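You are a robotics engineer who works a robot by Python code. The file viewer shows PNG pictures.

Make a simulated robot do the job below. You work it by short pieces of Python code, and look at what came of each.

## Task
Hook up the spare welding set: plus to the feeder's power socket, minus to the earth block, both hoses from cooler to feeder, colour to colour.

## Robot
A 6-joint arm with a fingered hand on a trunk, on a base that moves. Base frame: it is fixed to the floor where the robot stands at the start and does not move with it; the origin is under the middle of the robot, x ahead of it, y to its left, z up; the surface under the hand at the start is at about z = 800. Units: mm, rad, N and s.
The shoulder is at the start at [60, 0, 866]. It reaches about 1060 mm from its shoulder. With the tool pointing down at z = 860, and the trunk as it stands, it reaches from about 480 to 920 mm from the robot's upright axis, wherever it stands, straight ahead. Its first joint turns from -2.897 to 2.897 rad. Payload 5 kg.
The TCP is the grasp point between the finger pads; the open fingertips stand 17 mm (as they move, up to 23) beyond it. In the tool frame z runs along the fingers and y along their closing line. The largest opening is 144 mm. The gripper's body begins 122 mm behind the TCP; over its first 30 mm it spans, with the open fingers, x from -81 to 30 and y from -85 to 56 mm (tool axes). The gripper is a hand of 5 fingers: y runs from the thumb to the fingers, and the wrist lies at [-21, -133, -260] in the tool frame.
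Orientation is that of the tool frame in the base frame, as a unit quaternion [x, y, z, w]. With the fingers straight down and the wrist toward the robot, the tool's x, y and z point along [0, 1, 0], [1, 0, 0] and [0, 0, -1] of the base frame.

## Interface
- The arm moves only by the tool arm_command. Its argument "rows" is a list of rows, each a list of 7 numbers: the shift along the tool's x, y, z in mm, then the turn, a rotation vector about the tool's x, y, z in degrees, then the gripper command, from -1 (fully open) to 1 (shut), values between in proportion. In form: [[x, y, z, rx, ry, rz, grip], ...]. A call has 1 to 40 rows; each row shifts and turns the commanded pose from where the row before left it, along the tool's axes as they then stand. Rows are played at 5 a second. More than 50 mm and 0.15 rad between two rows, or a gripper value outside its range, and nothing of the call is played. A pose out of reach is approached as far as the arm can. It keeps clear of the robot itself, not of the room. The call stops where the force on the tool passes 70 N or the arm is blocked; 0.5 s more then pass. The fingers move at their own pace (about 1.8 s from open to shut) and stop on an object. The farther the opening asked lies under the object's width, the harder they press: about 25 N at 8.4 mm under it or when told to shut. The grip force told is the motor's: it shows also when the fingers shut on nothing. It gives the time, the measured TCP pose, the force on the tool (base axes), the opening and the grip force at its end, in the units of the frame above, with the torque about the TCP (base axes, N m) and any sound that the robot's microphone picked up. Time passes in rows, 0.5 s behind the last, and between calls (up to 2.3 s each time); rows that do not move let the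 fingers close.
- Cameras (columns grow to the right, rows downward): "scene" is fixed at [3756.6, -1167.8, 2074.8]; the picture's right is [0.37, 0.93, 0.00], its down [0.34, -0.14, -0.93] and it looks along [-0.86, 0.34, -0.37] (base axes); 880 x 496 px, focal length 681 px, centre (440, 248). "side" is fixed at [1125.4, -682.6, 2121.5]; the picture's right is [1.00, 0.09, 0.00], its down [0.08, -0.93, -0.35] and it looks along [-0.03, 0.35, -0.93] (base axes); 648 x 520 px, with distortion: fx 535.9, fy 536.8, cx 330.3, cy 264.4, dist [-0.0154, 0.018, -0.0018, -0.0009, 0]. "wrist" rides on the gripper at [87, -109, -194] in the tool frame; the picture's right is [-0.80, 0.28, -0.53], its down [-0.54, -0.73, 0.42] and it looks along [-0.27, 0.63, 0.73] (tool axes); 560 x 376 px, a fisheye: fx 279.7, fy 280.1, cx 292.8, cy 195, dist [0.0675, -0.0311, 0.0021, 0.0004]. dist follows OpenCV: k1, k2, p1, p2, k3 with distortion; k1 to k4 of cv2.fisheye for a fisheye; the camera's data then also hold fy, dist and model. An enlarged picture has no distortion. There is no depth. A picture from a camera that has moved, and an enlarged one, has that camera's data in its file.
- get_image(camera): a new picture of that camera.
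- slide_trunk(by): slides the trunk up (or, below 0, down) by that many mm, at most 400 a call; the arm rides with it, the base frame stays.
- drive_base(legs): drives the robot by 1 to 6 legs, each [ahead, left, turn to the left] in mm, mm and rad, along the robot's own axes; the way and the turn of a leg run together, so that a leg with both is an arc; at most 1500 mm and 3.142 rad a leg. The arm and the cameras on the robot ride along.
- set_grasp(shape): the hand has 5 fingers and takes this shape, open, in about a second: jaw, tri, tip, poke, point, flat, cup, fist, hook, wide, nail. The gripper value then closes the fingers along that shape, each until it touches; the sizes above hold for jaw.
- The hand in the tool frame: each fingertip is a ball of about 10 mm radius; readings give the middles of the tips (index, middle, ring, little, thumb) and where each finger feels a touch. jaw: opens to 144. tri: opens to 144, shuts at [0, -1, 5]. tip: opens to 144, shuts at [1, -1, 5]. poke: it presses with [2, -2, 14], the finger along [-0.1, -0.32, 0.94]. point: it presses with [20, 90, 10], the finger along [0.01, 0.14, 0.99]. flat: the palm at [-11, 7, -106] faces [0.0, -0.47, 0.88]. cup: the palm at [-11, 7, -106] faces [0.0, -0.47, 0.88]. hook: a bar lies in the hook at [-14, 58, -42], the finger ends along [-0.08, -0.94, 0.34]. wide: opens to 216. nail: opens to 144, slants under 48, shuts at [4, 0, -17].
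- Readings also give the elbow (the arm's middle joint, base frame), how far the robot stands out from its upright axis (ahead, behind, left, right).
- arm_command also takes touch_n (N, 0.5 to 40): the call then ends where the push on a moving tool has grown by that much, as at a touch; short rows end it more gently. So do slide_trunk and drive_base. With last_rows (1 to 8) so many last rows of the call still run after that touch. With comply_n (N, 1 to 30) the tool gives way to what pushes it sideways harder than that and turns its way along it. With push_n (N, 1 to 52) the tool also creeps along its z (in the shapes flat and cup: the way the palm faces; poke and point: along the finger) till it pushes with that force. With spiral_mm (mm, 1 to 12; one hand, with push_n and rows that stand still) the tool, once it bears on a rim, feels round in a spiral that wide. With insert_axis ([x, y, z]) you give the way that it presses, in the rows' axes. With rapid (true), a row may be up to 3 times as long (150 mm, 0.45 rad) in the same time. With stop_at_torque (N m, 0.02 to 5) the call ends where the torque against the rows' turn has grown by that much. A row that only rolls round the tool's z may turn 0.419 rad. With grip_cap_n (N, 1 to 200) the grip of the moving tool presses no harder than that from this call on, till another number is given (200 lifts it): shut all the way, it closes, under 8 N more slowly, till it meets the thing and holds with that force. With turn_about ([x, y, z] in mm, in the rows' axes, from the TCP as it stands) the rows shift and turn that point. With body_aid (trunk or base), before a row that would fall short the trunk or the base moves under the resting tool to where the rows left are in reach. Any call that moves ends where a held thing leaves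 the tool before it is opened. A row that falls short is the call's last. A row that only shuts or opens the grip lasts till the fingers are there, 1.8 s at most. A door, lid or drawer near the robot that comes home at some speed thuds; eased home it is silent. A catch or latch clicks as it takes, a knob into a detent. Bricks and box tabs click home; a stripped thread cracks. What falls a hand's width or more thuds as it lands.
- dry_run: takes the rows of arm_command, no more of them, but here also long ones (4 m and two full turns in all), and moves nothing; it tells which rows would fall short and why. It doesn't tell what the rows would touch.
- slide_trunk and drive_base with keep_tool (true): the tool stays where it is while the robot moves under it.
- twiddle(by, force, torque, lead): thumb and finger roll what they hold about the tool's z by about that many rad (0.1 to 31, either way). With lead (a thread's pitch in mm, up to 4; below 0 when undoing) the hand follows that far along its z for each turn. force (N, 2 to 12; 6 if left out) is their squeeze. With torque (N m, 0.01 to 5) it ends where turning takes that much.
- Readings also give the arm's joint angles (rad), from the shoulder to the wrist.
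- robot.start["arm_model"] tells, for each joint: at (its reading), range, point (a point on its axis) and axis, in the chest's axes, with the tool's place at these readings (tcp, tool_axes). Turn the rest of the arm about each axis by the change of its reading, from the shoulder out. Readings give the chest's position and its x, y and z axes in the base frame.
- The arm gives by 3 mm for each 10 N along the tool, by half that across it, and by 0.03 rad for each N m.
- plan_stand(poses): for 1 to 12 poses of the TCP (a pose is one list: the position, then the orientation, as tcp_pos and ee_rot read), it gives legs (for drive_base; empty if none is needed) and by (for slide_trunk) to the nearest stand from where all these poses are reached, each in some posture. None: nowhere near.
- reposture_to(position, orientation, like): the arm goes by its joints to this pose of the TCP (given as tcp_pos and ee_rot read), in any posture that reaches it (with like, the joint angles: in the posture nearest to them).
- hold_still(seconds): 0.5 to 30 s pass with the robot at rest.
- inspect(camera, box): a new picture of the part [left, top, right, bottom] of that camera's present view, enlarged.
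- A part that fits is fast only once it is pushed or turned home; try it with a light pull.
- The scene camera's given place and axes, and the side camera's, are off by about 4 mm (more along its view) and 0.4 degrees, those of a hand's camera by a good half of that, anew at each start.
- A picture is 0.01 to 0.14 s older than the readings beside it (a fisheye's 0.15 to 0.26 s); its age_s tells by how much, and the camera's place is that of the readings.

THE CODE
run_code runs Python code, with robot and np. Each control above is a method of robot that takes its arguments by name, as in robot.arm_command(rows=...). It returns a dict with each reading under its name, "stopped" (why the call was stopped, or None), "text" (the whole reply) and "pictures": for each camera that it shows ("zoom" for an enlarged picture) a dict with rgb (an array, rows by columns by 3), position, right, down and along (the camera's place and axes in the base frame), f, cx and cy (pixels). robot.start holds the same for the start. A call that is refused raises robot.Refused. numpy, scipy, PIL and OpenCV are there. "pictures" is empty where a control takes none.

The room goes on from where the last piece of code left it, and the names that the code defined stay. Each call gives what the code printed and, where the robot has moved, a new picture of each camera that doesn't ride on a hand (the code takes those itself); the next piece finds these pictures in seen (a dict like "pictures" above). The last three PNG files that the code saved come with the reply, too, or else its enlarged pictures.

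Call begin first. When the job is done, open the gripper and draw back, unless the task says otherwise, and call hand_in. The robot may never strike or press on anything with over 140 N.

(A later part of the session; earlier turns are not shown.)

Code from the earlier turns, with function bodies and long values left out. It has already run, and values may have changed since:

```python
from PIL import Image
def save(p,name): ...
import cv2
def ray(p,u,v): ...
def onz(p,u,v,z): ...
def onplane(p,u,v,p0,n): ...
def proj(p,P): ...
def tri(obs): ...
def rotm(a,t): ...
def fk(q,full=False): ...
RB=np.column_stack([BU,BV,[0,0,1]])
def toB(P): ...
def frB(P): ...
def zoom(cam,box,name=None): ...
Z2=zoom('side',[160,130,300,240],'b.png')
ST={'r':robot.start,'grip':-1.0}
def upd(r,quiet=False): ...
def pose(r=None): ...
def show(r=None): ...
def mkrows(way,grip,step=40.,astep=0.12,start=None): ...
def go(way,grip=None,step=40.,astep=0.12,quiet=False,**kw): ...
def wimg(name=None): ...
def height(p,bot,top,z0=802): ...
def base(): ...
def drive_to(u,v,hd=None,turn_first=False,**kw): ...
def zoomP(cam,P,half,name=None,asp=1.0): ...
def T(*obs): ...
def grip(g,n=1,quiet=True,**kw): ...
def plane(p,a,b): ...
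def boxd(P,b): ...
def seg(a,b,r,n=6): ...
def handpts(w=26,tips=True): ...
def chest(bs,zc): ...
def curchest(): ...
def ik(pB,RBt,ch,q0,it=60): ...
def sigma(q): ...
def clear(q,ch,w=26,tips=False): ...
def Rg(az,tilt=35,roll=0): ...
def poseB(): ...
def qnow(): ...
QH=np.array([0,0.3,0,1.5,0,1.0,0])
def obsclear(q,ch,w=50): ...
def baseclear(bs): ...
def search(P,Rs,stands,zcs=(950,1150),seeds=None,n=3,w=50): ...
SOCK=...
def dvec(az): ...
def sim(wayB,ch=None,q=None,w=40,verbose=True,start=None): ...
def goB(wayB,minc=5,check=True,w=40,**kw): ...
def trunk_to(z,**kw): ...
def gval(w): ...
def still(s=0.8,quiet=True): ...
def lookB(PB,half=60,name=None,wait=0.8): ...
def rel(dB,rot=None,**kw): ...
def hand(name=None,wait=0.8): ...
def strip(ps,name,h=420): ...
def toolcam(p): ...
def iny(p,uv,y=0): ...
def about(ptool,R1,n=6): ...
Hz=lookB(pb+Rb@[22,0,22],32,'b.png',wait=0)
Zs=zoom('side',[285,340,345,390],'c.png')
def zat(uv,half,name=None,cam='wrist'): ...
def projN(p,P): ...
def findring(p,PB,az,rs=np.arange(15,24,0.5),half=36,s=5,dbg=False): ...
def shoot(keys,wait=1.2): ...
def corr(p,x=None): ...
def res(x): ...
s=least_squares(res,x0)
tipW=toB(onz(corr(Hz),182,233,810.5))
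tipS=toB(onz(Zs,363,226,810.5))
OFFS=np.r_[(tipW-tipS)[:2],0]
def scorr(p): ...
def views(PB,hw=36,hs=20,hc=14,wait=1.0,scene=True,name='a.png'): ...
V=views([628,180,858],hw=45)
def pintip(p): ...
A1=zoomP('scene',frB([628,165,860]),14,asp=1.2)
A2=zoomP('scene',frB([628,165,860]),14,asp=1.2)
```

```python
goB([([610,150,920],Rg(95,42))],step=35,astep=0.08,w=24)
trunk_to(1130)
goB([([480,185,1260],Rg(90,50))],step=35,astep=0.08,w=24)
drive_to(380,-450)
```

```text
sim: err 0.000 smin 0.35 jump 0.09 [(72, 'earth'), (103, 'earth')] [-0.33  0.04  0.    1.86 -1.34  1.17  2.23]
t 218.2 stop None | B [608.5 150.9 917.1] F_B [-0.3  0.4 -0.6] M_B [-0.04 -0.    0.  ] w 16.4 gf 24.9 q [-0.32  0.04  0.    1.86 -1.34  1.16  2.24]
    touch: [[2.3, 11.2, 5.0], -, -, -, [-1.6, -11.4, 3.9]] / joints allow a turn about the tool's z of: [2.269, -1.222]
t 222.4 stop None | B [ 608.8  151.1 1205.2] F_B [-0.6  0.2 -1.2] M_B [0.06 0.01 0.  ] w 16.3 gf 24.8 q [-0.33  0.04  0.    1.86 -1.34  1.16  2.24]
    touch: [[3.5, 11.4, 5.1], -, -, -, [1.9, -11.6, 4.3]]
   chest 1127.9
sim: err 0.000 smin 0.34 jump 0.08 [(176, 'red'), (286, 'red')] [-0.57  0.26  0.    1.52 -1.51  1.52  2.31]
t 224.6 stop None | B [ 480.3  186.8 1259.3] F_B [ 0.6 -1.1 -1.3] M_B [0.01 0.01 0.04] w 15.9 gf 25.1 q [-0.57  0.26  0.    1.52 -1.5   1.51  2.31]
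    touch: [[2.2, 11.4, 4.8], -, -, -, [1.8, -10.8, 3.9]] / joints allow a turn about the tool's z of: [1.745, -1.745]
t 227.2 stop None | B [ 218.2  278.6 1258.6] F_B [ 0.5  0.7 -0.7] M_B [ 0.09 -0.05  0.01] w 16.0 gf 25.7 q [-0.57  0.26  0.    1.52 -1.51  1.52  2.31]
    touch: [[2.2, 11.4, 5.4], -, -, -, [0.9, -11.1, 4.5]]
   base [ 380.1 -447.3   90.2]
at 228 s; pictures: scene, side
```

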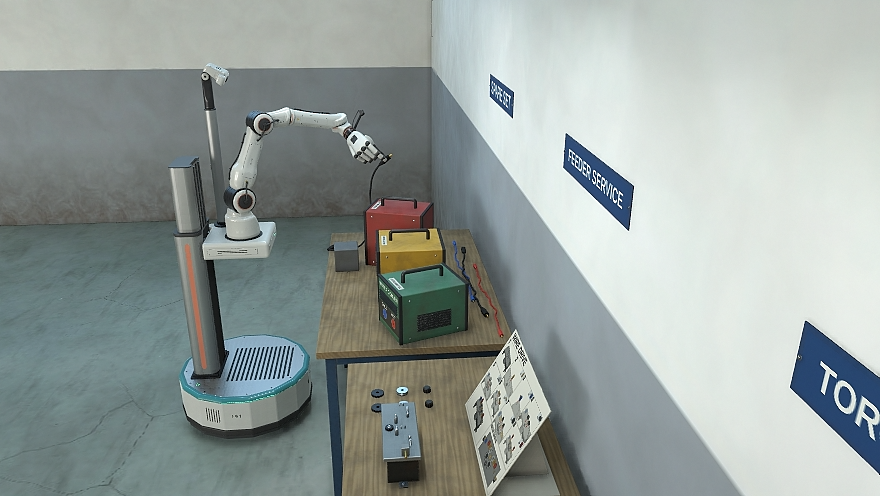

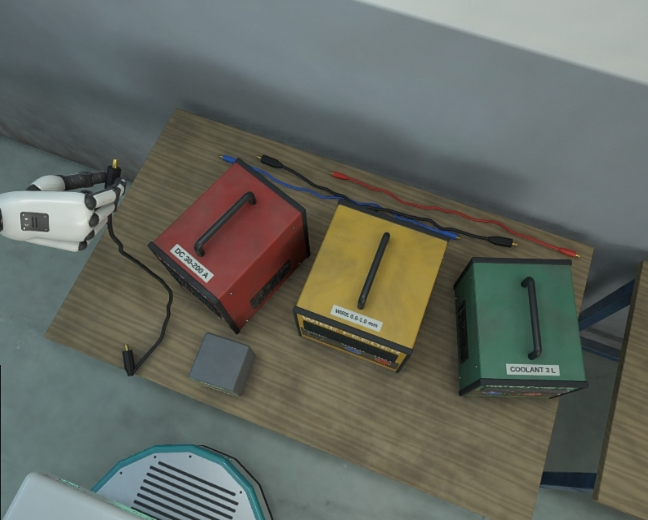

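```python
goB([([200,220,1450],Rg(90,55)),([170,230,1590],Rg(90,60))],step=25,astep=0.08,w=24)
H=hand('a.png');show()
for bs in ([180,-290,90],[220,-250,90]):
    print(baseclear(bs));ch=chest(bs,1170);q,e=ik(*poseB(),ch,qnow())
    sim([([110,560,1550],Rg(85,55)),([110,530,1480],Rg(85,55)),([110,330,1300],Rg(80,45)),([200,200,1100],Rg(75,30))],ch=ch,q=q)
```

```text
sim: err 0.004 smin 0.00 jump 0.45 [(195, 'redH'), (330, 'red')] [-0.72  0.62  0.    0.21 -1.95  2.19  1.3 ]
t 231.4 stop None | B [ 170.9  227.  1590.5] F_B [ 0.5 -0.4 -2.6] M_B [ 0.05 -0.02 -0.01] w 16.0 gf 24.5 q [-0.73  0.57  0.    0.3  -1.94  2.17  1.35]
    touch: [[2.1, 11.0, 5.4], -, -, -, [0.6, -11.2, 3.6]] / joints allow a turn about the tool's z of: [0.0, -1.745]
t 232.4 stop None | B [ 170.9  227.4 1590.7] F_B [ 1.7 -0.5 -2.5] M_B [ 0.05 -0.01  0.01] w 16.0 gf 24.7 q [-0.73  0.57  0.    0.3  -1.94  2.17  1.36]
    mean force: [0.03, 0.1, -1.92] / touch: [[2.1, 11.3, 5.0], -, -, -, [1.0, -10.9, 3.6]]
13.945526581908837
sim: err 0.114 smin 0.08 jump 0.26 [(71, 'red'), (245, 'red')] [-0.43 -0.11  0.    2.32 -1.29  1.44  2.47]
-1.4726288309209963
sim: err 0.068 smin 0.05 jump 0.34 [(71, 'red'), (245, 'red')] [-0.59 -0.15  0.    2.36 -1.27  1.56  2.51]
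at 233 s; pictures: scene, side, a.png
```

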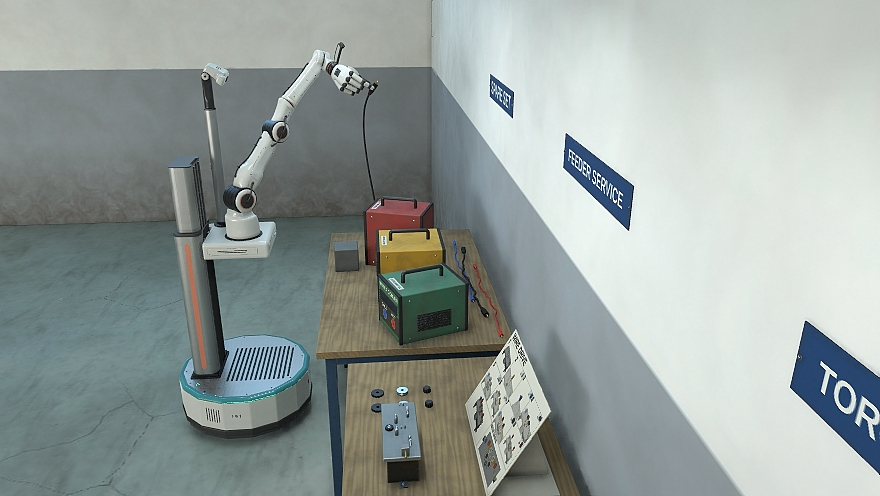

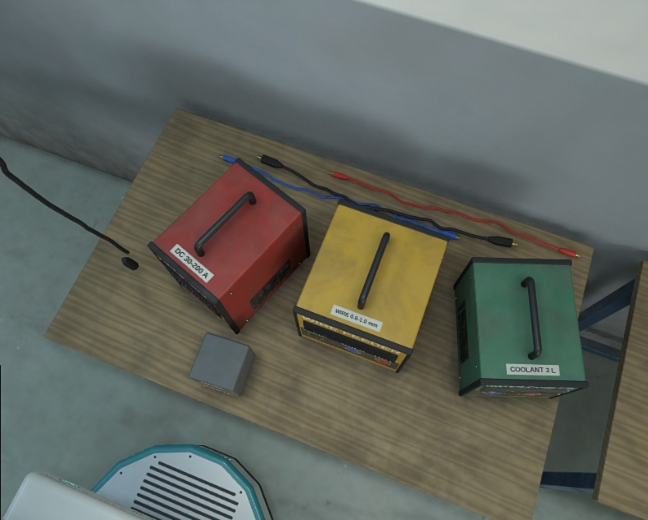

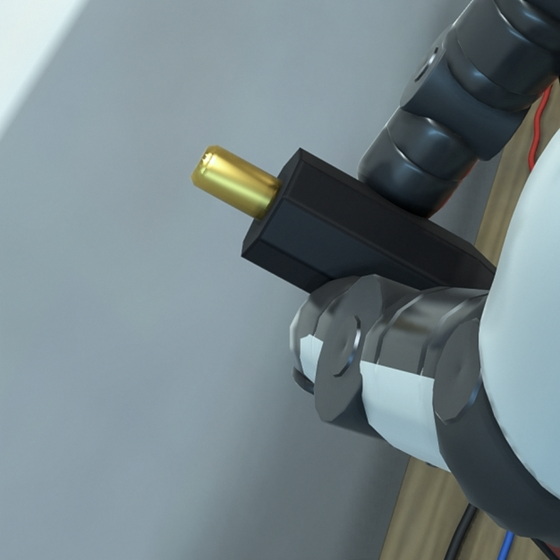

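```python
def simbase(path,zc=None,q=None,pose_=None,n=8):
    q=qnow() if q is None else q;pb,Rb=pose_ or poseB();b0=base();zc=zc or curchest()[0][2];em=0;sm=9;bc=999;jm=0
    for b1 in path:
        b1=np.array(b1,float)
        for i in range(1,n+1):
            b=b0+(b1-b0)*i/n;q1,e=ik(pb,Rb,chest(b,zc),q);jm=max(jm,np.abs(q1-q).max());q=q1;em=max(em,e);sm=min(sm,sigma(q));bc=min(bc,baseclear(b))
        b0=b1
    print('simbase err %.3f s %.2f jump %.2f baseclear %.0f'%(em,sm,jm,bc),q.round(2));return q,em,bc
trunk_to(1175,keep_tool=True)
goB([([110,180,1580],Rg(90,60))],step=12,astep=0.08,w=24)
path=[[100,-370,80],[-150,-330,60],[-340,-130,35],[-355,200,10]]
q,em,bc=simbase(path)
ch=chest(path[-1],1175)
s_=sim([([110,640,1560],Rg(85,60)),([110,610,1490],Rg(85,55)),([110,380,1290],Rg(80,45)),([150,230,1100],Rg(75,30)),([270,160,830],Rg(73,10))],ch=ch,q=q)
for zc in (850,1000):
  for bs in ([-355,200,10],[-355,0,20],[-200,-280,45]):
    ch=chest(bs,zc);q=QH;s=''
    for roll in (-20,0,45,70):
        q,e=ik(np.array([295,232,862])-dvec(72.7)*28,Rg(72.7,22,roll),ch,q);c=clear(q,ch)
        s+=f' | {roll}: e{e:.2f} {q[4:].round(1)} s{sigma(q):.2f} c{min(c[0],c[1])}'
    print(bs,zc,s)
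```

```text
t 237.6 stop None | B [ 170.9  227.3 1590.4] F_B [-0.1 -0.2 -2.6] M_B [ 0.04 -0.03 -0.03] w 16.0 gf 25.4 q [-0.72  0.33  0.    0.81 -1.8   2.    1.7 ]
    touch: [[1.9, 10.3, 5.1], -, -, -, [1.4, -10.9, 3.5]]
   chest 1173.1
sim: err 0.000 smin 0.17 jump 0.07 [(483, 'redH'), (444, 'earth')] [-0.87  0.36  0.    0.79 -1.97  2.19  1.66]
t 239.7 stop None | B [ 108.3  181.2 1578.3] F_B [ 0.1 -0.1 -1.5] M_B [ 0.02 -0.01  0.02] w 16.0 gf 25.6 q [-0.87  0.36  0.    0.79 -1.97  2.19  1.67]
    touch: [[1.5, 10.6, 5.2], -, -, -, [1.1, -10.5, 3.7]] / joints allow a turn about the tool's z of: [0.175, -2.094]
simbase err 0.000 s 0.20 jump 0.19 baseclear 34 [ 0.95 -0.11  0.    1.38  0.44  2.16 -0.82]
sim: err 0.000 smin 0.10 jump 0.22 [(43, 'bench'), (96, 'red')] [ 0.35  0.6   0.    2.15  2.82  0.32 -2.79]
[-355, 200, 10] 850  | -20: e0.00 [ 1.5  0.2 -1.3] s0.07 c(25, 'red') | 0: e0.00 [ 0.3  0.6 -0.2] s0.23 c(25, 'red') | 45: e0.00 [-0.3  1.9 -0.3] s0.27 c(2, 'red') | 70: e2.25 [-2.9  2.9 -2.9] s0.10 c(-74, 'red')
[-355, 0, 20] 850  | -20: e0.00 [-1.6  0.3  2. ] s0.11 c(25, 'red') | 0: e0.00 [-0.3  0.6  0.7] s0.20 c(25, 'red') | 45: e0.00 [-0.2  1.7  0.1] s0.28 c(2, 'red') | 70: e0.00 [-0.5  2.5 -0.3] s0.12 c(-3, 'earth')
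[-200, -280, 45] 850  | -20: e0.00 [-1.6  1.   2. ] s0.33 c(25, 'red') | 0: e0.00 [-1.   0.9  1.5] s0.31 c(25, 'red') | 45: e0.00 [-0.1  1.4  0.6] s0.33 c(2, 'red') | 70: e0.00 [-0.   1.9  0.4] s0.28 c(-3, 'earth')
[-355, 200, 10] 1000  | -20: e0.00 [ 2.6  0.5 -2.6] s0.18 c(25, 'red') | 0: e0.00 [ 1.   0.3 -0.8] s0.11 c(25, 'red') | 45: e0.00 [-0.1  1.5 -0.2] s0.32 c(2, 'red') | 70: e0.00 [-0.5  2.3 -0.4] s0.17 c(-3, 'earth')
[-355, 0, 20] 1000  | -20: e0.00 [ 0.8 -0.6  0.1] s0.18 c(25, 'red') | 0: e0.00 [ 2.6 -0.1 -1.9] s0.06 c(25, 'red') | 45: e1.60 [ 2.9 -1.8 -1.9] s0.28 c(96, 'red') | 70: e2.27 [ 2.9 -2.9 -0.9] s0.06 c(-25, 'redH')
[-200, -280, 45] 1000  | -20: e0.00 [-1.9  1.   2.5] s0.31 c(25, 'red') | 0: e0.00 [-1.2  0.6  2.1] s0.22 c(25, 'red') | 45: e0.00 [0.1 1.  0.7] s0.36 c(2, 'red') | 70: e0.00 [0.2 1.5 0.4] s0.32 c(-3, 'earth')
at 240 s; pictures: scene, side
```

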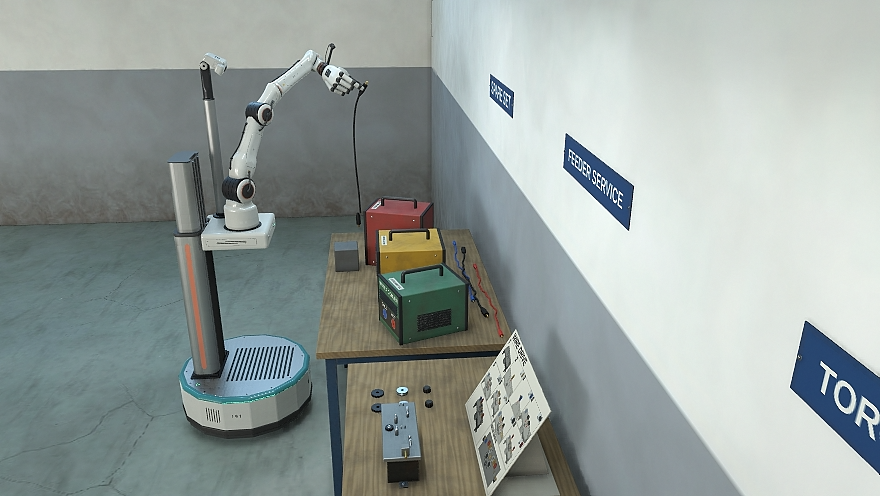

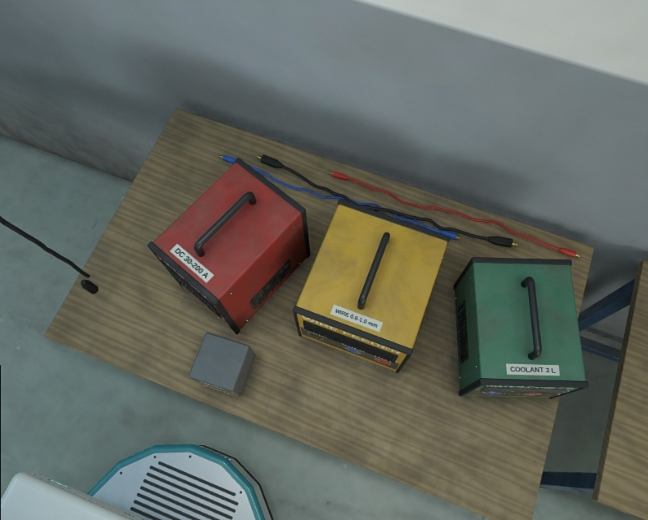

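```python
def drive_path(path,**kw):
    for u,v,h in path:
        r=drive_to(u,v,h,**kw)
        if r['stopped']: print('STOPPED');return r
    return r
drive_path([[100,-380,80],[-150,-335,60],[-345,-130,40],[-360,10,35]],keep_tool=True)
goB([([120,630,1560],Rg(85,60))],step=12,astep=0.08,w=24)
still(3)
```

```text
t 250.7 stop None | B [ 110.7  179.4 1579.5] F_B [ 0.8 -0.1 -1.4] M_B [ 0.04  0.04 -0.04] w 16.0 gf 25.0 q [-0.64 -0.33  0.    1.57 -1.54  1.64  1.85]
    touch: [[1.7, 9.4, 4.7], -, -, -, [1.3, -12.1, 4.2]]
   base [  97.5 -385.    80. ]
t 259.7 stop None | B [ 110.4  179.5 1579.5] F_B [ 0.3 -1.3 -3.5] M_B [ 0.   -0.04 -0.02] w 16.4 gf 25.1 q [-0.13 -0.47  0.    1.68 -0.67  0.98  1.4 ]
    touch: [[1.1, 10.5, 4.5], -, -, -, [1.4, -10.3, 4.1]]
   base [-150.3 -332.2   60.3]
t 263.2 stop None | B [ 111.   179.2 1579.6] F_B [-0.6 -0.7 -2. ] M_B [ 0.05  0.02 -0.01] w 16.4 gf 25.3 q [ 0.41 -0.52  0.    1.7   0.02  0.95  0.71]
    touch: [[1.0, 10.2, 5.6], -, -, -, [0.3, -11.9, 4.0]] / cut short: leg 1
   base [-231.9 -246.    60.1]
t 264.6 stop None | B [ 111.6  180.3 1580.8] F_B [ 0.2  0.7 -2.3] M_B [0.04 0.   0.  ] w 16.4 gf 24.9 q [ 0.49 -0.52  0.    1.71  0.1   0.98  0.61]
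    touch: [[1.5, 10.7, 5.3], -, -, -, [-0.2, -10.8, 3.7]] / cut short: leg 1
   base [-243.1 -226.4   60.1]
sim: err 0.067 smin 0.05 jump 0.33 [(201, 'wall'), (325, 'wall')] [-0.22  0.65  0.    0.43 -0.85  1.18  1.43]
Traceback (most recent call last):
  File "code45", line 8, in <module>
    goB([([120,630,1560],Rg(85,60))],step=12,astep=0.08,w=24)
    ~~~^^^^^^^^^^^^^^^^^^^^^^^^^^^^^^^^^^^^^^^^^^^^^^^^^^^^^^
  File "code16", line 17, in goB
    assert s['e']<0.01 and s['c']>=minc and s['jump']<0.7,('unsafe',s)
           ^^^^^^^^^^^^^^^^^^^^^^^^^^^^^^^^^^^^^^^^^^^^^^
AssertionError: ('unsafe', {'e': 0.06737189804115772, 's': np.float64(0.05040861753419803), 'jump': np.float64(0.3335545127914803), 'c': 201, 'q': array([-0.22 ,  0.653,  0.   ,  0.435, -0.851,  1.179,  1.433])})
at 265 s; pictures: scene, side
```

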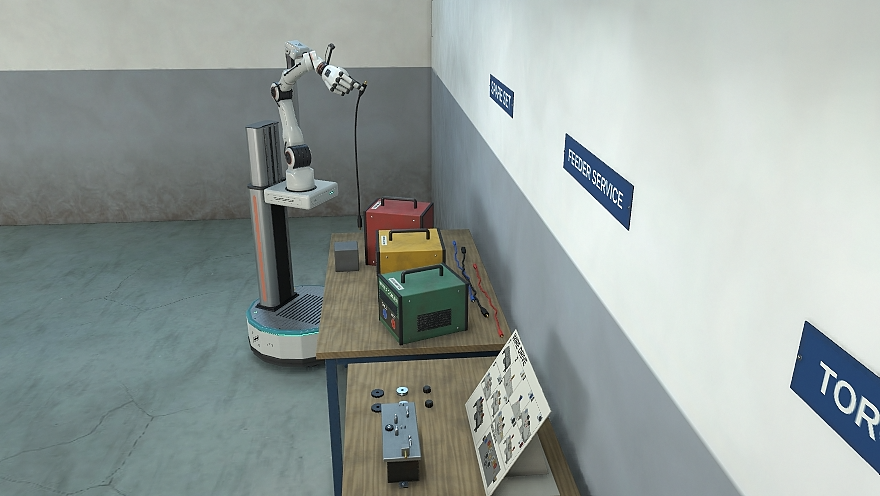

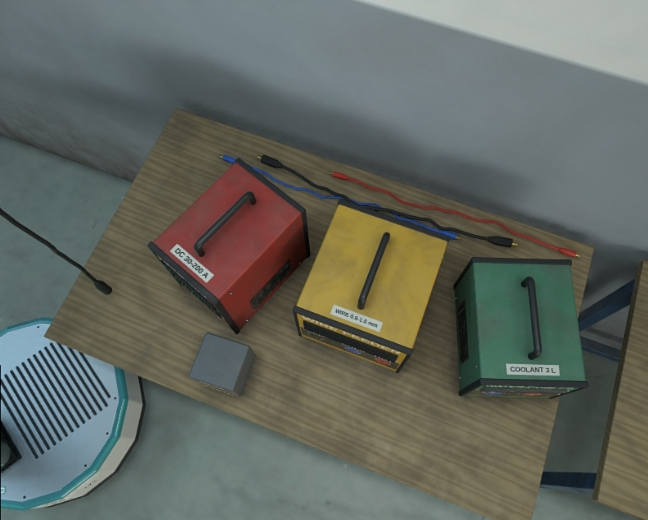

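```python
goB([([120,470,1570],Rg(85,60))],step=12,astep=0.08,w=24)
drive_path([[-345,-130,55],[-360,0,50]],keep_tool=True)
goB([([120,630,1560],Rg(85,60))],step=12,astep=0.08,w=24)
still(4)
```

```text
sim: err 0.000 smin 0.21 jump 0.16 [(347, 'wall'), (399, 'bench')] [-0.12  0.11  0.    1.15 -0.76  0.95  1.52]
t 273.8 stop None | B [ 118.9  472.5 1568.5] F_B [ 0.4 -0.4 -1.3] M_B [ 0.02 -0.02 -0.02] w 16.1 gf 24.6 q [-0.12  0.1   0.    1.17 -0.78  0.94  1.54]
    touch: [[1.2, 11.5, 5.3], -, -, -, [-0.8, -10.9, 3.6]] / joints allow a turn about the tool's z of: [0.524, -0.698]
t 278.4 stop None | B [ 118.5  472.6 1568.2] F_B [-0.   0.5 -1.4] M_B [0.01 0.   0.05] w 16.1 gf 24.7 q [ 0.09  0.01  0.    1.27 -0.36  0.82  1.18]
    touch: [[0.5, 10.5, 5.0], -, -, -, [-0.4, -11.4, 4.8]]
   base [-346.6 -132.6   55.2]
t 283.0 stop None | B [ 118.4  472.4 1569. ] F_B [-0.4  0.5 -2. ] M_B [ 0.03 -0.02  0.  ] w 16.1 gf 25.2 q [ 0.25 -0.22  0.    1.5  -0.01  0.83  0.8 ]
    touch: [[1.3, 10.5, 4.9], -, -, -, [0.3, -10.7, 4.4]]
   base [-356.8    3.8   50. ]
sim: err 0.000 smin 0.24 jump 0.09 [(187, 'wall'), (309, 'wall')] [-0.03  0.1   0.    1.2  -0.4   0.81  1.22]
t 286.6 stop None | B [ 118.   630.2 1559.8] F_B [-0.3 -0.2 -1.4] M_B [0.04 0.02 0.  ] w 16.2 gf 24.8 q [-0.03  0.09  0.    1.2  -0.4   0.81  1.23]
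    touch: [[1.7, 11.0, 4.3], -, -, -, [0.8, -11.1, 4.1]] / joints allow a turn about the tool's z of: [0.698, -0.349]
at 291 s; pictures: scene, side
```

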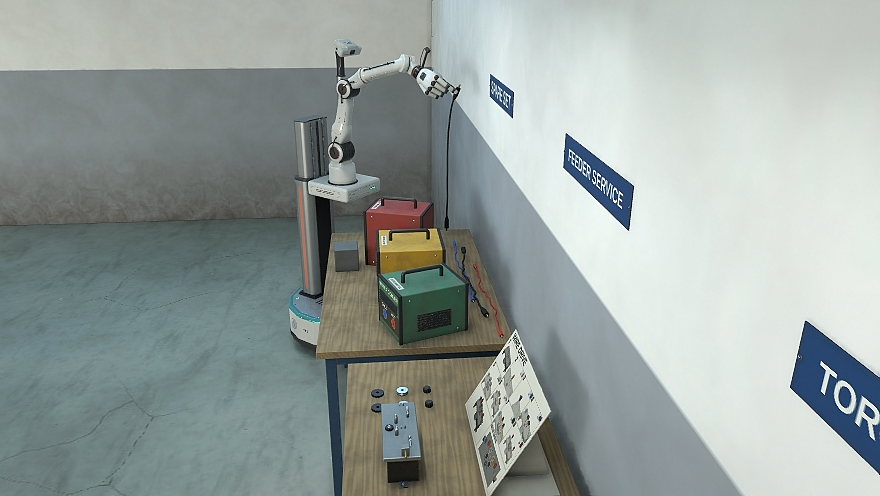

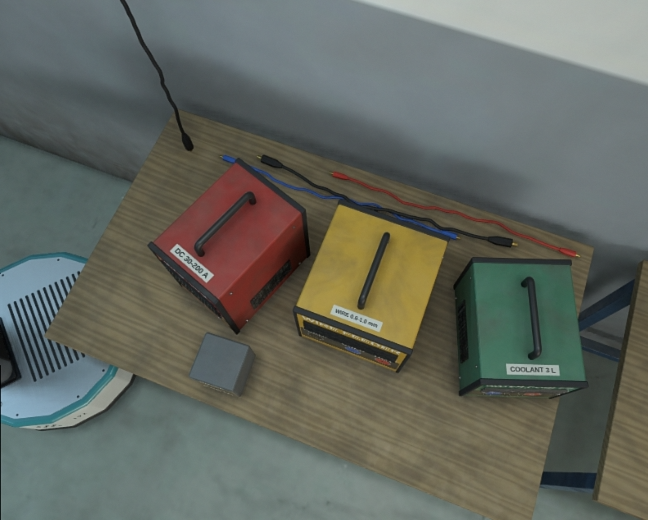

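```python
goB([([110,625,1520],Rg(85,60)),([110,570,1470],Rg(85,58)),([110,430,1350],Rg(82,50))],step=15,astep=0.06,w=24,quiet=True)
drive_path([[-345,-130,50],[-215,-275,45]],keep_tool=True)
goB([([130,330,1230],Rg(80,42))],step=15,astep=0.06,w=24)
```

```text
t 299.0 stop None | B [ 110.7  429.7 1350.2] F_B [ 0.3  0.6 -1.1] M_B [-0.02 -0.03 -0.03] w 16.3 gf 25.0 q [-0.02 -0.11  0.    1.84 -0.62  0.51  1.55]
    touch: [[0.2, 10.4, 4.8], -, -, -, [-0.3, -10.8, 4.2]]
   base [-344.9 -126.9   49.7]
t 304.5 stop None | B [ 111.  431. 1351.] F_B [-0.2  0.2  0.4] M_B [0.01 0.03 0.02] w 16.3 gf 25.2 q [-0.53  0.11  0.    1.6  -1.13  0.86  2.02]
    touch: [[1.2, 11.9, 5.3], -, -, -, [-0.6, -10.5, 3.9]]
   base [-217.4 -275.9   44.9]
sim: err 0.000 smin 0.25 jump 0.07 [(182, 'red'), (335, 'red')] [-0.45 -0.03  0.    1.99 -1.22  0.74  2.16]
t 307.7 stop None | B [ 132.1  330.1 1228.5] F_B [ 0.1  0.  -1.5] M_B [ 0.02  0.01 -0.03] w 16.3 gf 25.4 q [-0.45 -0.02  0.    1.98 -1.2   0.74  2.14]
    touch: [[1.5, 11.5, 5.6], -, -, -, [0.0, -11.4, 4.1]] / joints allow a turn about the tool's z of: [2.967, -0.524]
at 308 s; pictures: scene, side
```

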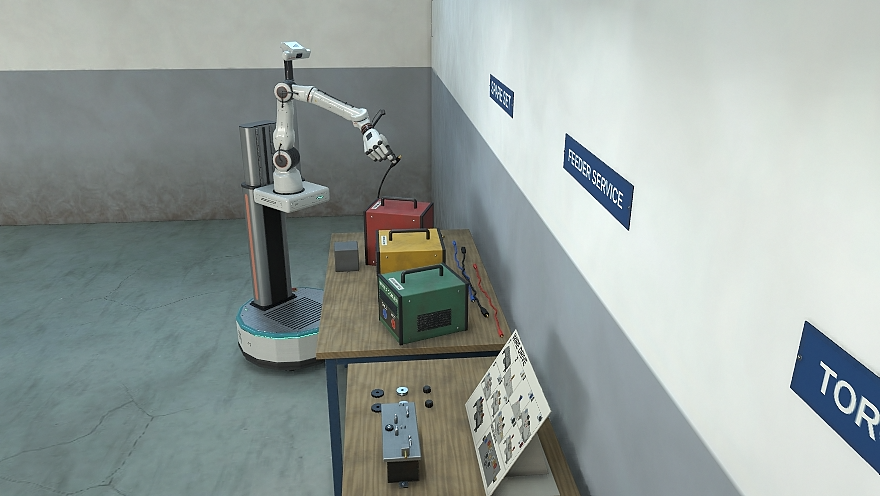

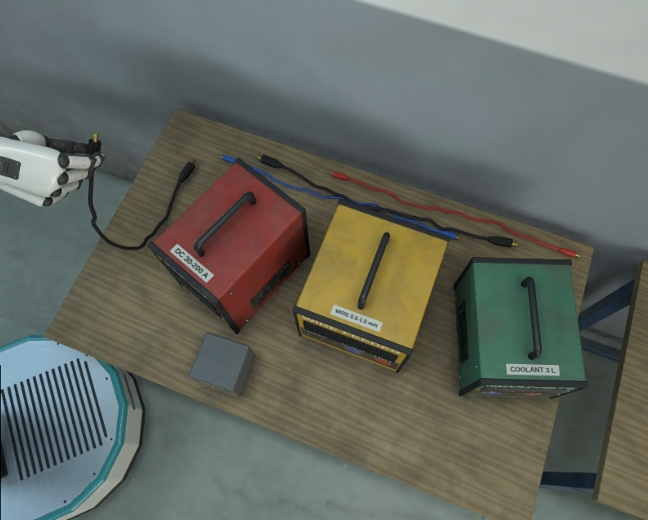

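```python
trunk_to(930,keep_tool=True)
goB([([175,215,1100],Rg(72,30)),([255,150,940],Rg(62,15))],step=15,astep=0.06,w=24)
H=hand('a.png')
```

```text
t 312.0 stop None | B [ 132.   330.4 1229.3] F_B [ 0.5 -0.5 -0.2] M_B [ 0.04 -0.01  0.02] w 16.3 gf 25.0 q [-0.45 -0.02  0.    1.38 -0.96  1.25  1.42]
    touch: [[0.5, 10.6, 4.7], -, -, -, [0.4, -11.6, 3.5]]
   chest 930.4
sim: err 0.000 smin 0.32 jump 0.07 [(65, 'red'), (126, 'red')] [-0.16  0.06  0.    1.84 -1.06  1.2   1.52]
t 317.6 stop None | B [253.3 148.3 939.8] F_B [ 0.7 -0.5 -0.8] M_B [-0.    0.01  0.05] w 16.3 gf 25.1 q [-0.16  0.04  0.    1.86 -1.05  1.19  1.51]
    touch: [[1.9, 11.1, 5.0], -, -, -, [-0.3, -10.8, 4.3]] / joints allow a turn about the tool's z of: [2.793, -0.873]
at 318 s; pictures: scene, side, a.png
```

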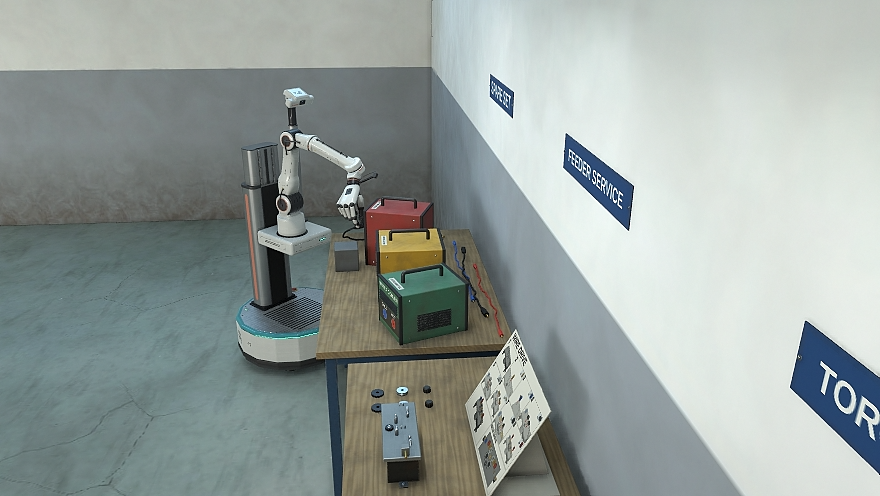

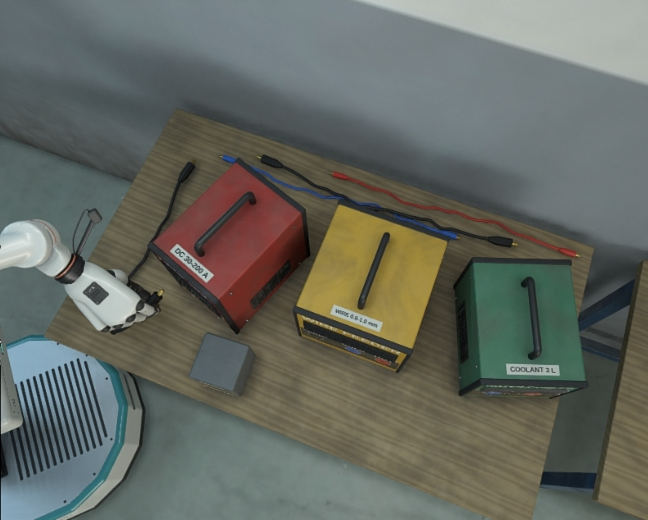

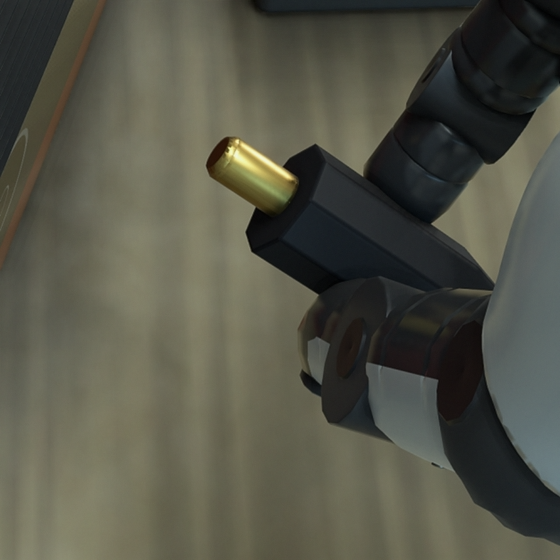

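```python
goB([([255,150,835],Rg(65,3))],step=15,astep=0.06,w=24)
goB([([255,150,818],Rg(65,3))],step=2,touch_n=3,check=False)
grip(gval(34),2,quiet=False)
H=hand()
grip(gval(70),2,quiet=False)
goB([([250,130,900],Rg(65,20))],step=20,astep=0.08,w=60,minc=-5)
upd(robot.set_grasp(shape='tri'));ST['grip']=-1
grip(gval(56),2)
still();Wt=wimg('a.png')
Zs=zoom('side',[80,230,230,350],'b.png')
```

```text
sim: err 0.000 smin 0.37 jump 0.06 [(48, 'bench'), (82, 'red')] [-0.17  0.26  0.    1.82 -1.09  1.2   1.48]
t 320.3 stop None | B [257.1 150.  834.3] F_B [-0.2 -0.2 -0.5] M_B [ 0.01  0.   -0.08] w 16.2 gf 25.2 q [-0.17  0.26  0.    1.83 -1.09  1.2   1.48]
    touch: [[1.1, 10.8, 5.2], -, -, -, [1.2, -10.7, 3.6]] / joints allow a turn about the tool's z of: [2.793, -0.873]
t 322.7 stop stopped in row 9: the force on the tool changed by as much as was asked; the commanded pose now lies on the row's line, as far along as the tool got | B [254.9 150.9 821.2] F_B [0.3 1.6 1.4] M_B [-0.07 -0.   -0.13] w 16.6 gf 24.4 q [-0.17  0.27  0.    1.85 -1.08  1.17  1.51]
    touch: [[14.3, 9.0, 4.8], -, -, -, [5.2, -10.8, 4.6]] / joints allow a turn about the tool's z of: [2.793, -0.873] / stopped in row 9: the force on the tool changed by as much as was asked; the commanded pose now lies on the row's line, as far along as the tool got
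t 325.4 stop None | B [254.2 149.5 822.3] F_B [ 0.9 -1.   0.2] M_B [ 0.03 -0.01 -0.01] w 33.6 gf 0.0 q [-0.17  0.26  0.    1.85 -1.08  1.16  1.51]
    mean force: [0.08, -0.31, -0.09] / touch: [[6.1, 21.3, 6.5], -, -, -, -] / joints allow a turn about the tool's z of: [2.793, -0.873]
t 327.4 stop None | B [254.  149.6 822.2] F_B [0.4 0.3 0.4] M_B [ 0.    0.   -0.01] w 67.6 gf 0.0 q [-0.17  0.26  0.    1.85 -1.08  1.16  1.51]
    mean force: [0.21, -0.01, 0.16] / joints allow a turn about the tool's z of: [2.793, -0.873]
sim: err 0.000 smin 0.32 jump 0.10 [(57, 'red'), (107, 'red')] [-0.12 -0.03  0.    2.06 -1.06  0.94  1.71]
t 328.8 stop None | B [249.  129.9 899.3] F_B [-0.3 -0.4 -0.5] M_B [-0.    0.01  0.  ] w 67.7 gf 0.1 q [-0.12 -0.04  0.    2.07 -1.06  0.94  1.71]
    joints allow a turn about the tool's z of: [2.793, -0.698]
t 329.7 stop None | B [249.4 129.8 899.4] F_B [-0.5 -0.1 -0.5] M_B [ 0.01  0.   -0.01] w 139.4 gf 0.0 q [-0.12 -0.03  0.    2.07 -1.06  0.94  1.71]
at 333 s; pictures: scene, side, a.png, b.png
```

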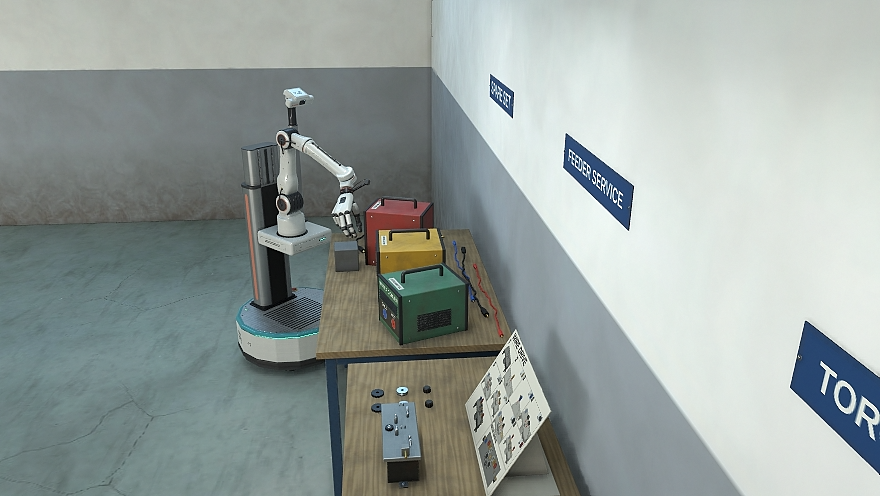

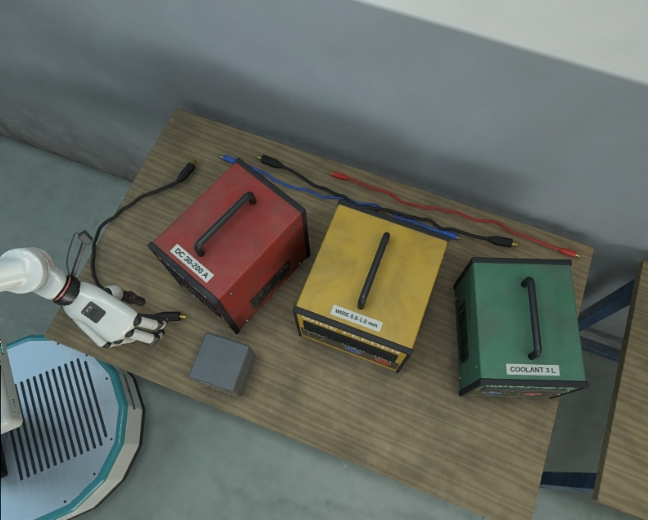

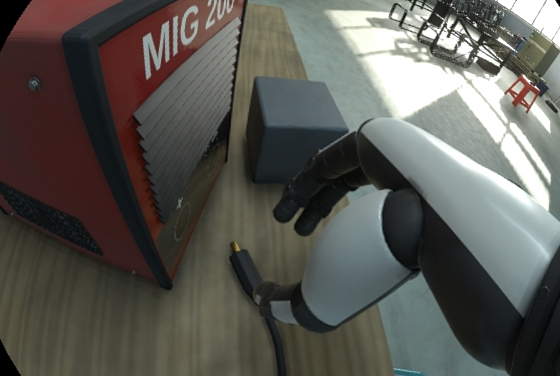

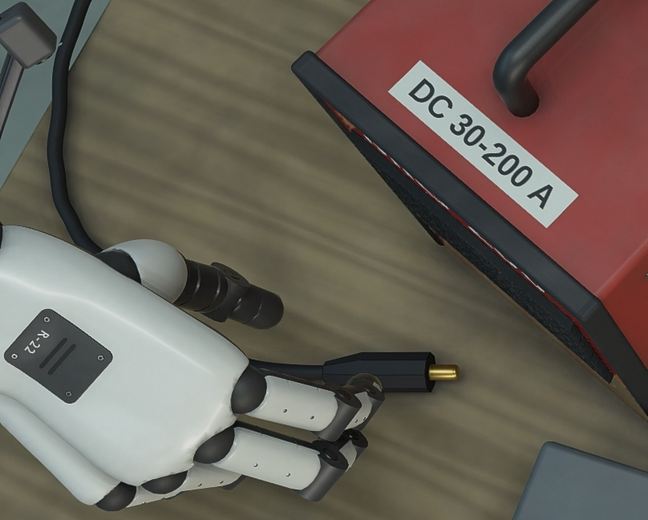

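```python
def sB(p,uv,z=810.5): return toB(onz(scorr(p),*uv,z))
def wB(p,uv,z=810.5): return toB(onz(corr(p),*uv,z))
def azof(a,b): return float(np.degrees(np.arctan2(*(np.array(a)-np.array(b))[1::-1])))
a=sB(Zs,(459,373));b=sB(Zs,(432,373));c=sB(Zs,(325,374));print(a,b,c,azof(b,c))
Zw=lookB(b,40,'a.png',wait=0)
print('red corner',wB(Wt,(166,288),798.5),'block',wB(Wt,(255,181),798.5))
for az in (20,35,50):
    q,e=ik(b-dvec(20)*27+[0,0,8],Rg(az,22),curchest(),qnow());print(az,e,q.round(2),obsclear(q,curchest(),56))
```

```text
[301.75 167.51 810.5 ] [286.977 161.83  810.5  ] [228.716 138.78  810.5  ] 21.5850231004644
red corner [250.81  244.291 798.5  ] block [405.224 132.419 798.5  ]
20 1.791709784651507e-05 [-0.26  0.43  0.    1.7  -1.2   1.56  2.25] [(6, 'red'), (76, 'red')]
35 2.1137553891063334e-06 [-0.24  0.32  0.    1.86 -1.21  1.3   2.21] [(30, 'red'), (98, 'red')]
50 2.20238287034779e-05 [-0.2   0.21  0.    2.   -1.23  1.04  2.15] [(54, 'red'), (118, 'red')]
at 333 s; pictures: a.png
```

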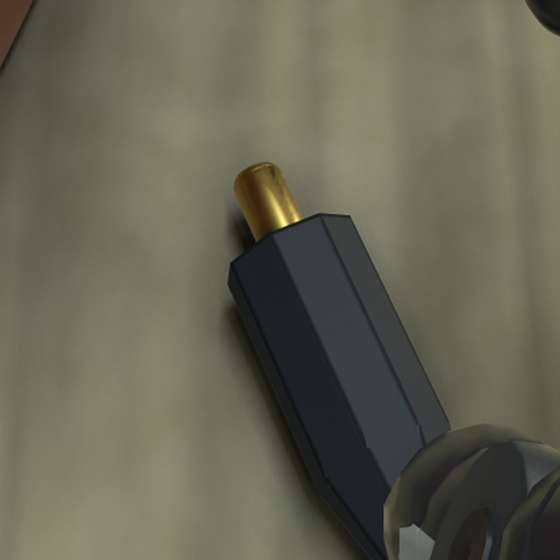

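```python
fa=wB(Zw,(290,250));ti=wB(Zw,(255,172));print(fa,ti,azof(ti,fa))
Pg=fa-dvec(21.5)*25-dvec(40)*1.5
Rk=Rg(40,18)
goB([([Pg[0],Pg[1],880],Rk),([Pg[0],Pg[1],830],Rk)],step=20,astep=0.08,w=56)
goB([([Pg[0],Pg[1],815],Rk)],step=1.5,touch_n=2,check=False)
Zw=lookB(Pg,55,'a.png');show();print(ST['r']['fingertips'])
```

```text
[286.482 161.406 810.5  ] [301.671 167.192 810.5  ] 20.851411545511755
sim: err 0.000 smin 0.35 jump 0.09 [(26, 'red'), (93, 'red')] [-0.22  0.29  0.    1.85 -1.18  1.3   2.04]
t 334.8 stop None | B [262.5 152.6 829.5] F_B [-0.7  0.1  0.1] M_B [-0.02  0.03  0.01] w 56.6 gf 0.1 q [-0.22  0.28  0.    1.85 -1.18  1.29  2.05]
    joints allow a turn about the tool's z of: [2.094, -1.396]
t 336.9 stop stopped in row 8: the force on the tool changed by as much as was asked; the commanded pose now lies on the row's line, as far along as the tool got | B [262.2 152.1 821.3] F_B [-0.6  0.   1.8] M_B [-0.01  0.02 -0.03] w 56.1 gf 0.0 q [-0.22  0.29  0.    1.87 -1.18  1.28  2.07]
    touch: [-, [-18.0, 34.8, 17.2], -, -, -] / joints allow a turn about the tool's z of: [2.094, -1.222] / stopped in row 8: the force on the tool changed by as much as was asked; the commanded pose now lies on the row's line, as far along as the tool got
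t 337.7 stop None | B [262.3 152.1 821.3] F_B [-0.8  1.   0.3] M_B [-0.04 -0.01 -0.01] w 56.1 gf 0.1 q [-0.22  0.29  0.    1.87 -1.18  1.28  2.07]
    mean force: [-0.25, -0.14, 1.6] / touch: [-, [-18.5, 34.5, 17.1], -, -, -]
[[12.1, 38.3, 5.1], [-12.1, 37.9, 5.9], [-35.1, -9.3, -77.9], [-51.9, -11.9, -87.6], [-0.1, -39.0, 4.1]]
at 338 s; pictures: scene, side, a.png
```

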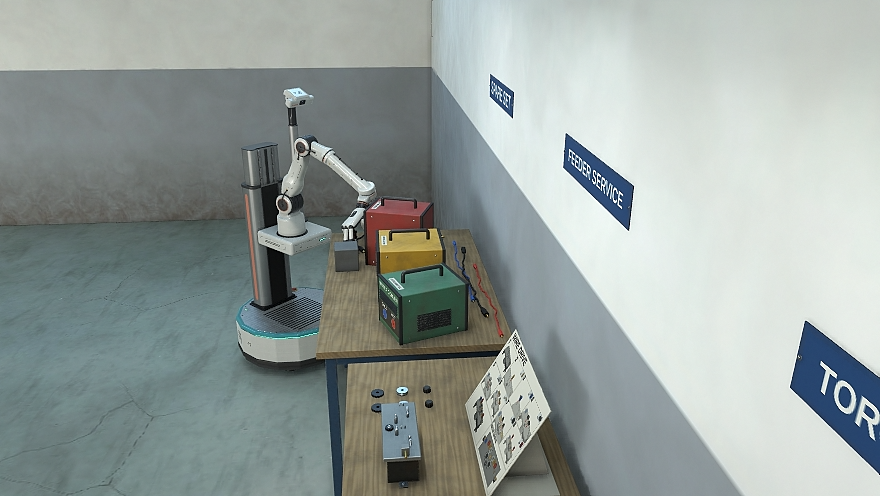

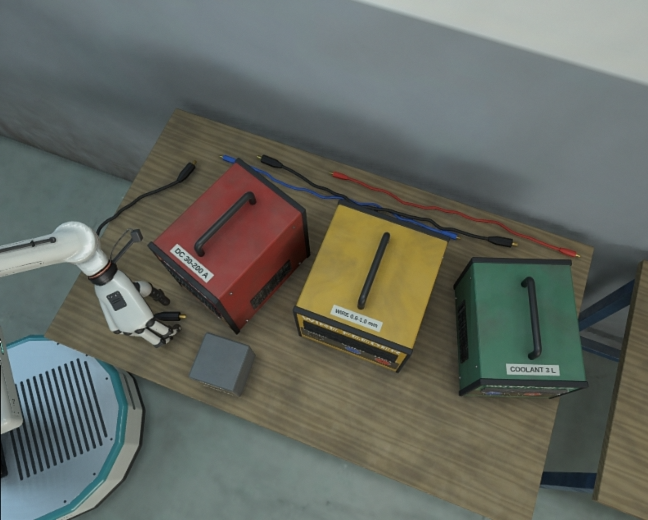

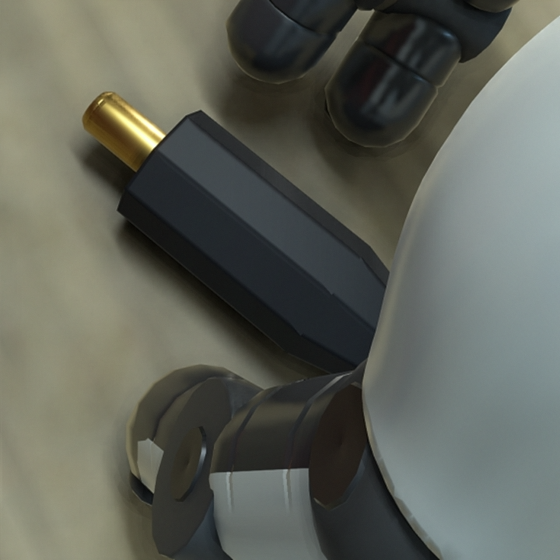

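```python
rel([0,0,0.7],quiet=True)
grip(gval(30),3,quiet=False)
p,R=poseB()
goB([([p[0]-2,p[1]-2,822],Rg(58,14,-1)),([p[0]-3,p[1]-3,821],Rg(62,10,-3))],step=3,astep=0.05,w=30,minc=-5,touch_n=4)
Zw=lookB(poseB()[0],55,'a.png');show();print(ST['r']['fingertips'])
Zs=zoomP('side',frB(poseB()[0]),25,'b.png',648/520)
```

```text
t 339.9 stop stopped in row 2: the held thing left the tool; the commanded pose is now the measured one | B [262.3 151.9 821.6] F_B [-0.5 -0.5  0.5] M_B [-0.03 -0.04 -0.02] w 29.9 gf 0.0 q [-0.22  0.29  0.    1.87 -1.18  1.28  2.07]
    mean force: [0.22, 0.22, 0.73] / touch: [[13.1, 18.5, 10.7], -, -, -, -] / joints allow a turn about the tool's z of: [2.094, -1.222] / stopped in row 2: the held thing left the tool; the commanded pose is now the measured one
sim: err 0.000 smin 0.36 jump 0.06 [(32, 'red'), (97, 'red')] [-0.19  0.23  0.    1.93 -1.18  1.09  1.76]
t 342.4 stop None | B [260.1 149.4 822.7] F_B [1.7 0.9 2.2] M_B [ 0.03 -0.01 -0.07] w 30.0 gf 0.1 q [-0.19  0.22  0.    1.95 -1.19  1.09  1.76]
    touch: [[15.4, 18.6, 11.1], -, -, -, [-4.1, -17.6, 5.8]] / joints allow a turn about the tool's z of: [2.618, -1.047]
t 343.2 stop None | B [260.3 149.5 822.4] F_B [0.7 1.5 1.4] M_B [ 0.01  0.02 -0.08] w 30.5 gf 0.1 q [-0.18  0.22  0.    1.95 -1.18  1.09  1.76]
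    mean force: [1.2, 0.33, 2.17] / touch: [[14.6, 18.8, 11.0], -, -, -, [-4.1, -18.7, 5.6]]
[[13.3, 25.0, 5.3], [-13.4, 26.0, 5.9], [-35.2, -9.8, -79.0], [-51.9, -11.9, -87.6], [-0.3, -26.2, 4.4]]
at 343 s; pictures: scene, side, a.png, b.png
```

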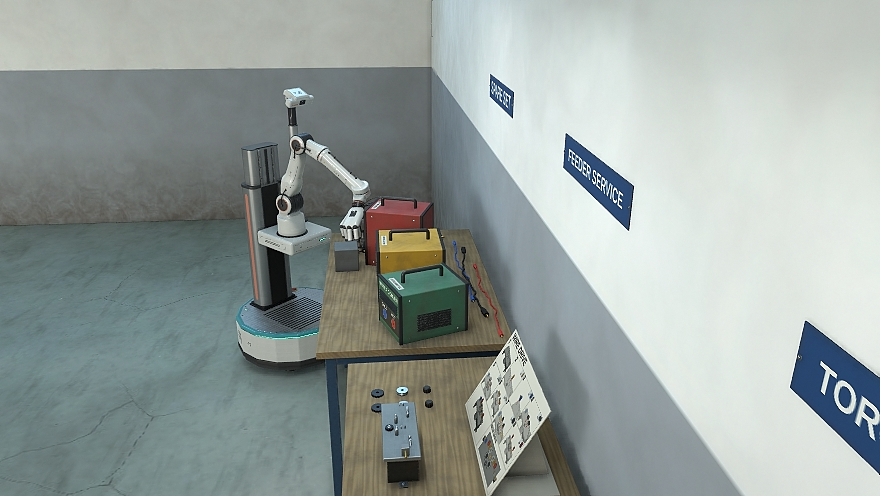

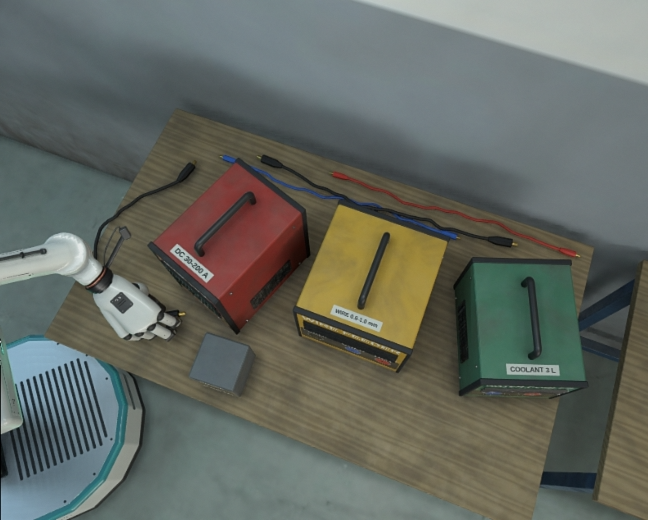

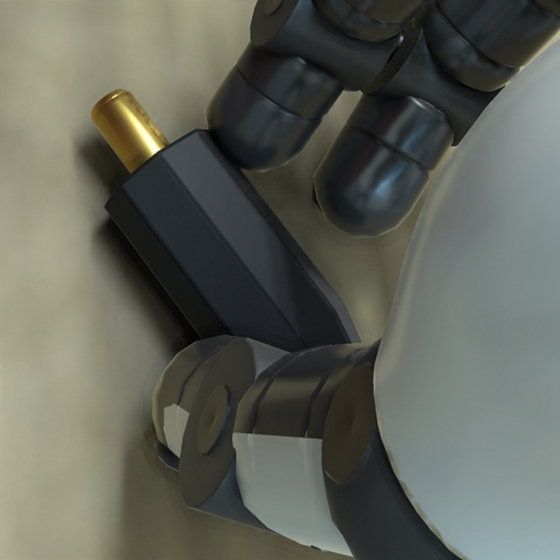

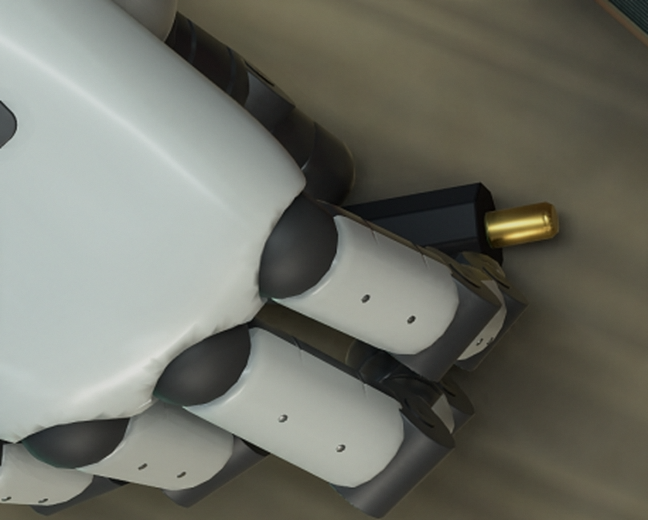

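```python
grip(gval(44),2)
Zw=lookB(poseB()[0],55,'a.png');Zs=zoomP('side',frB(poseB()[0]),25,'b.png',648/520)
```

```text
at 345 s; pictures: scene, side, a.png, b.png
```

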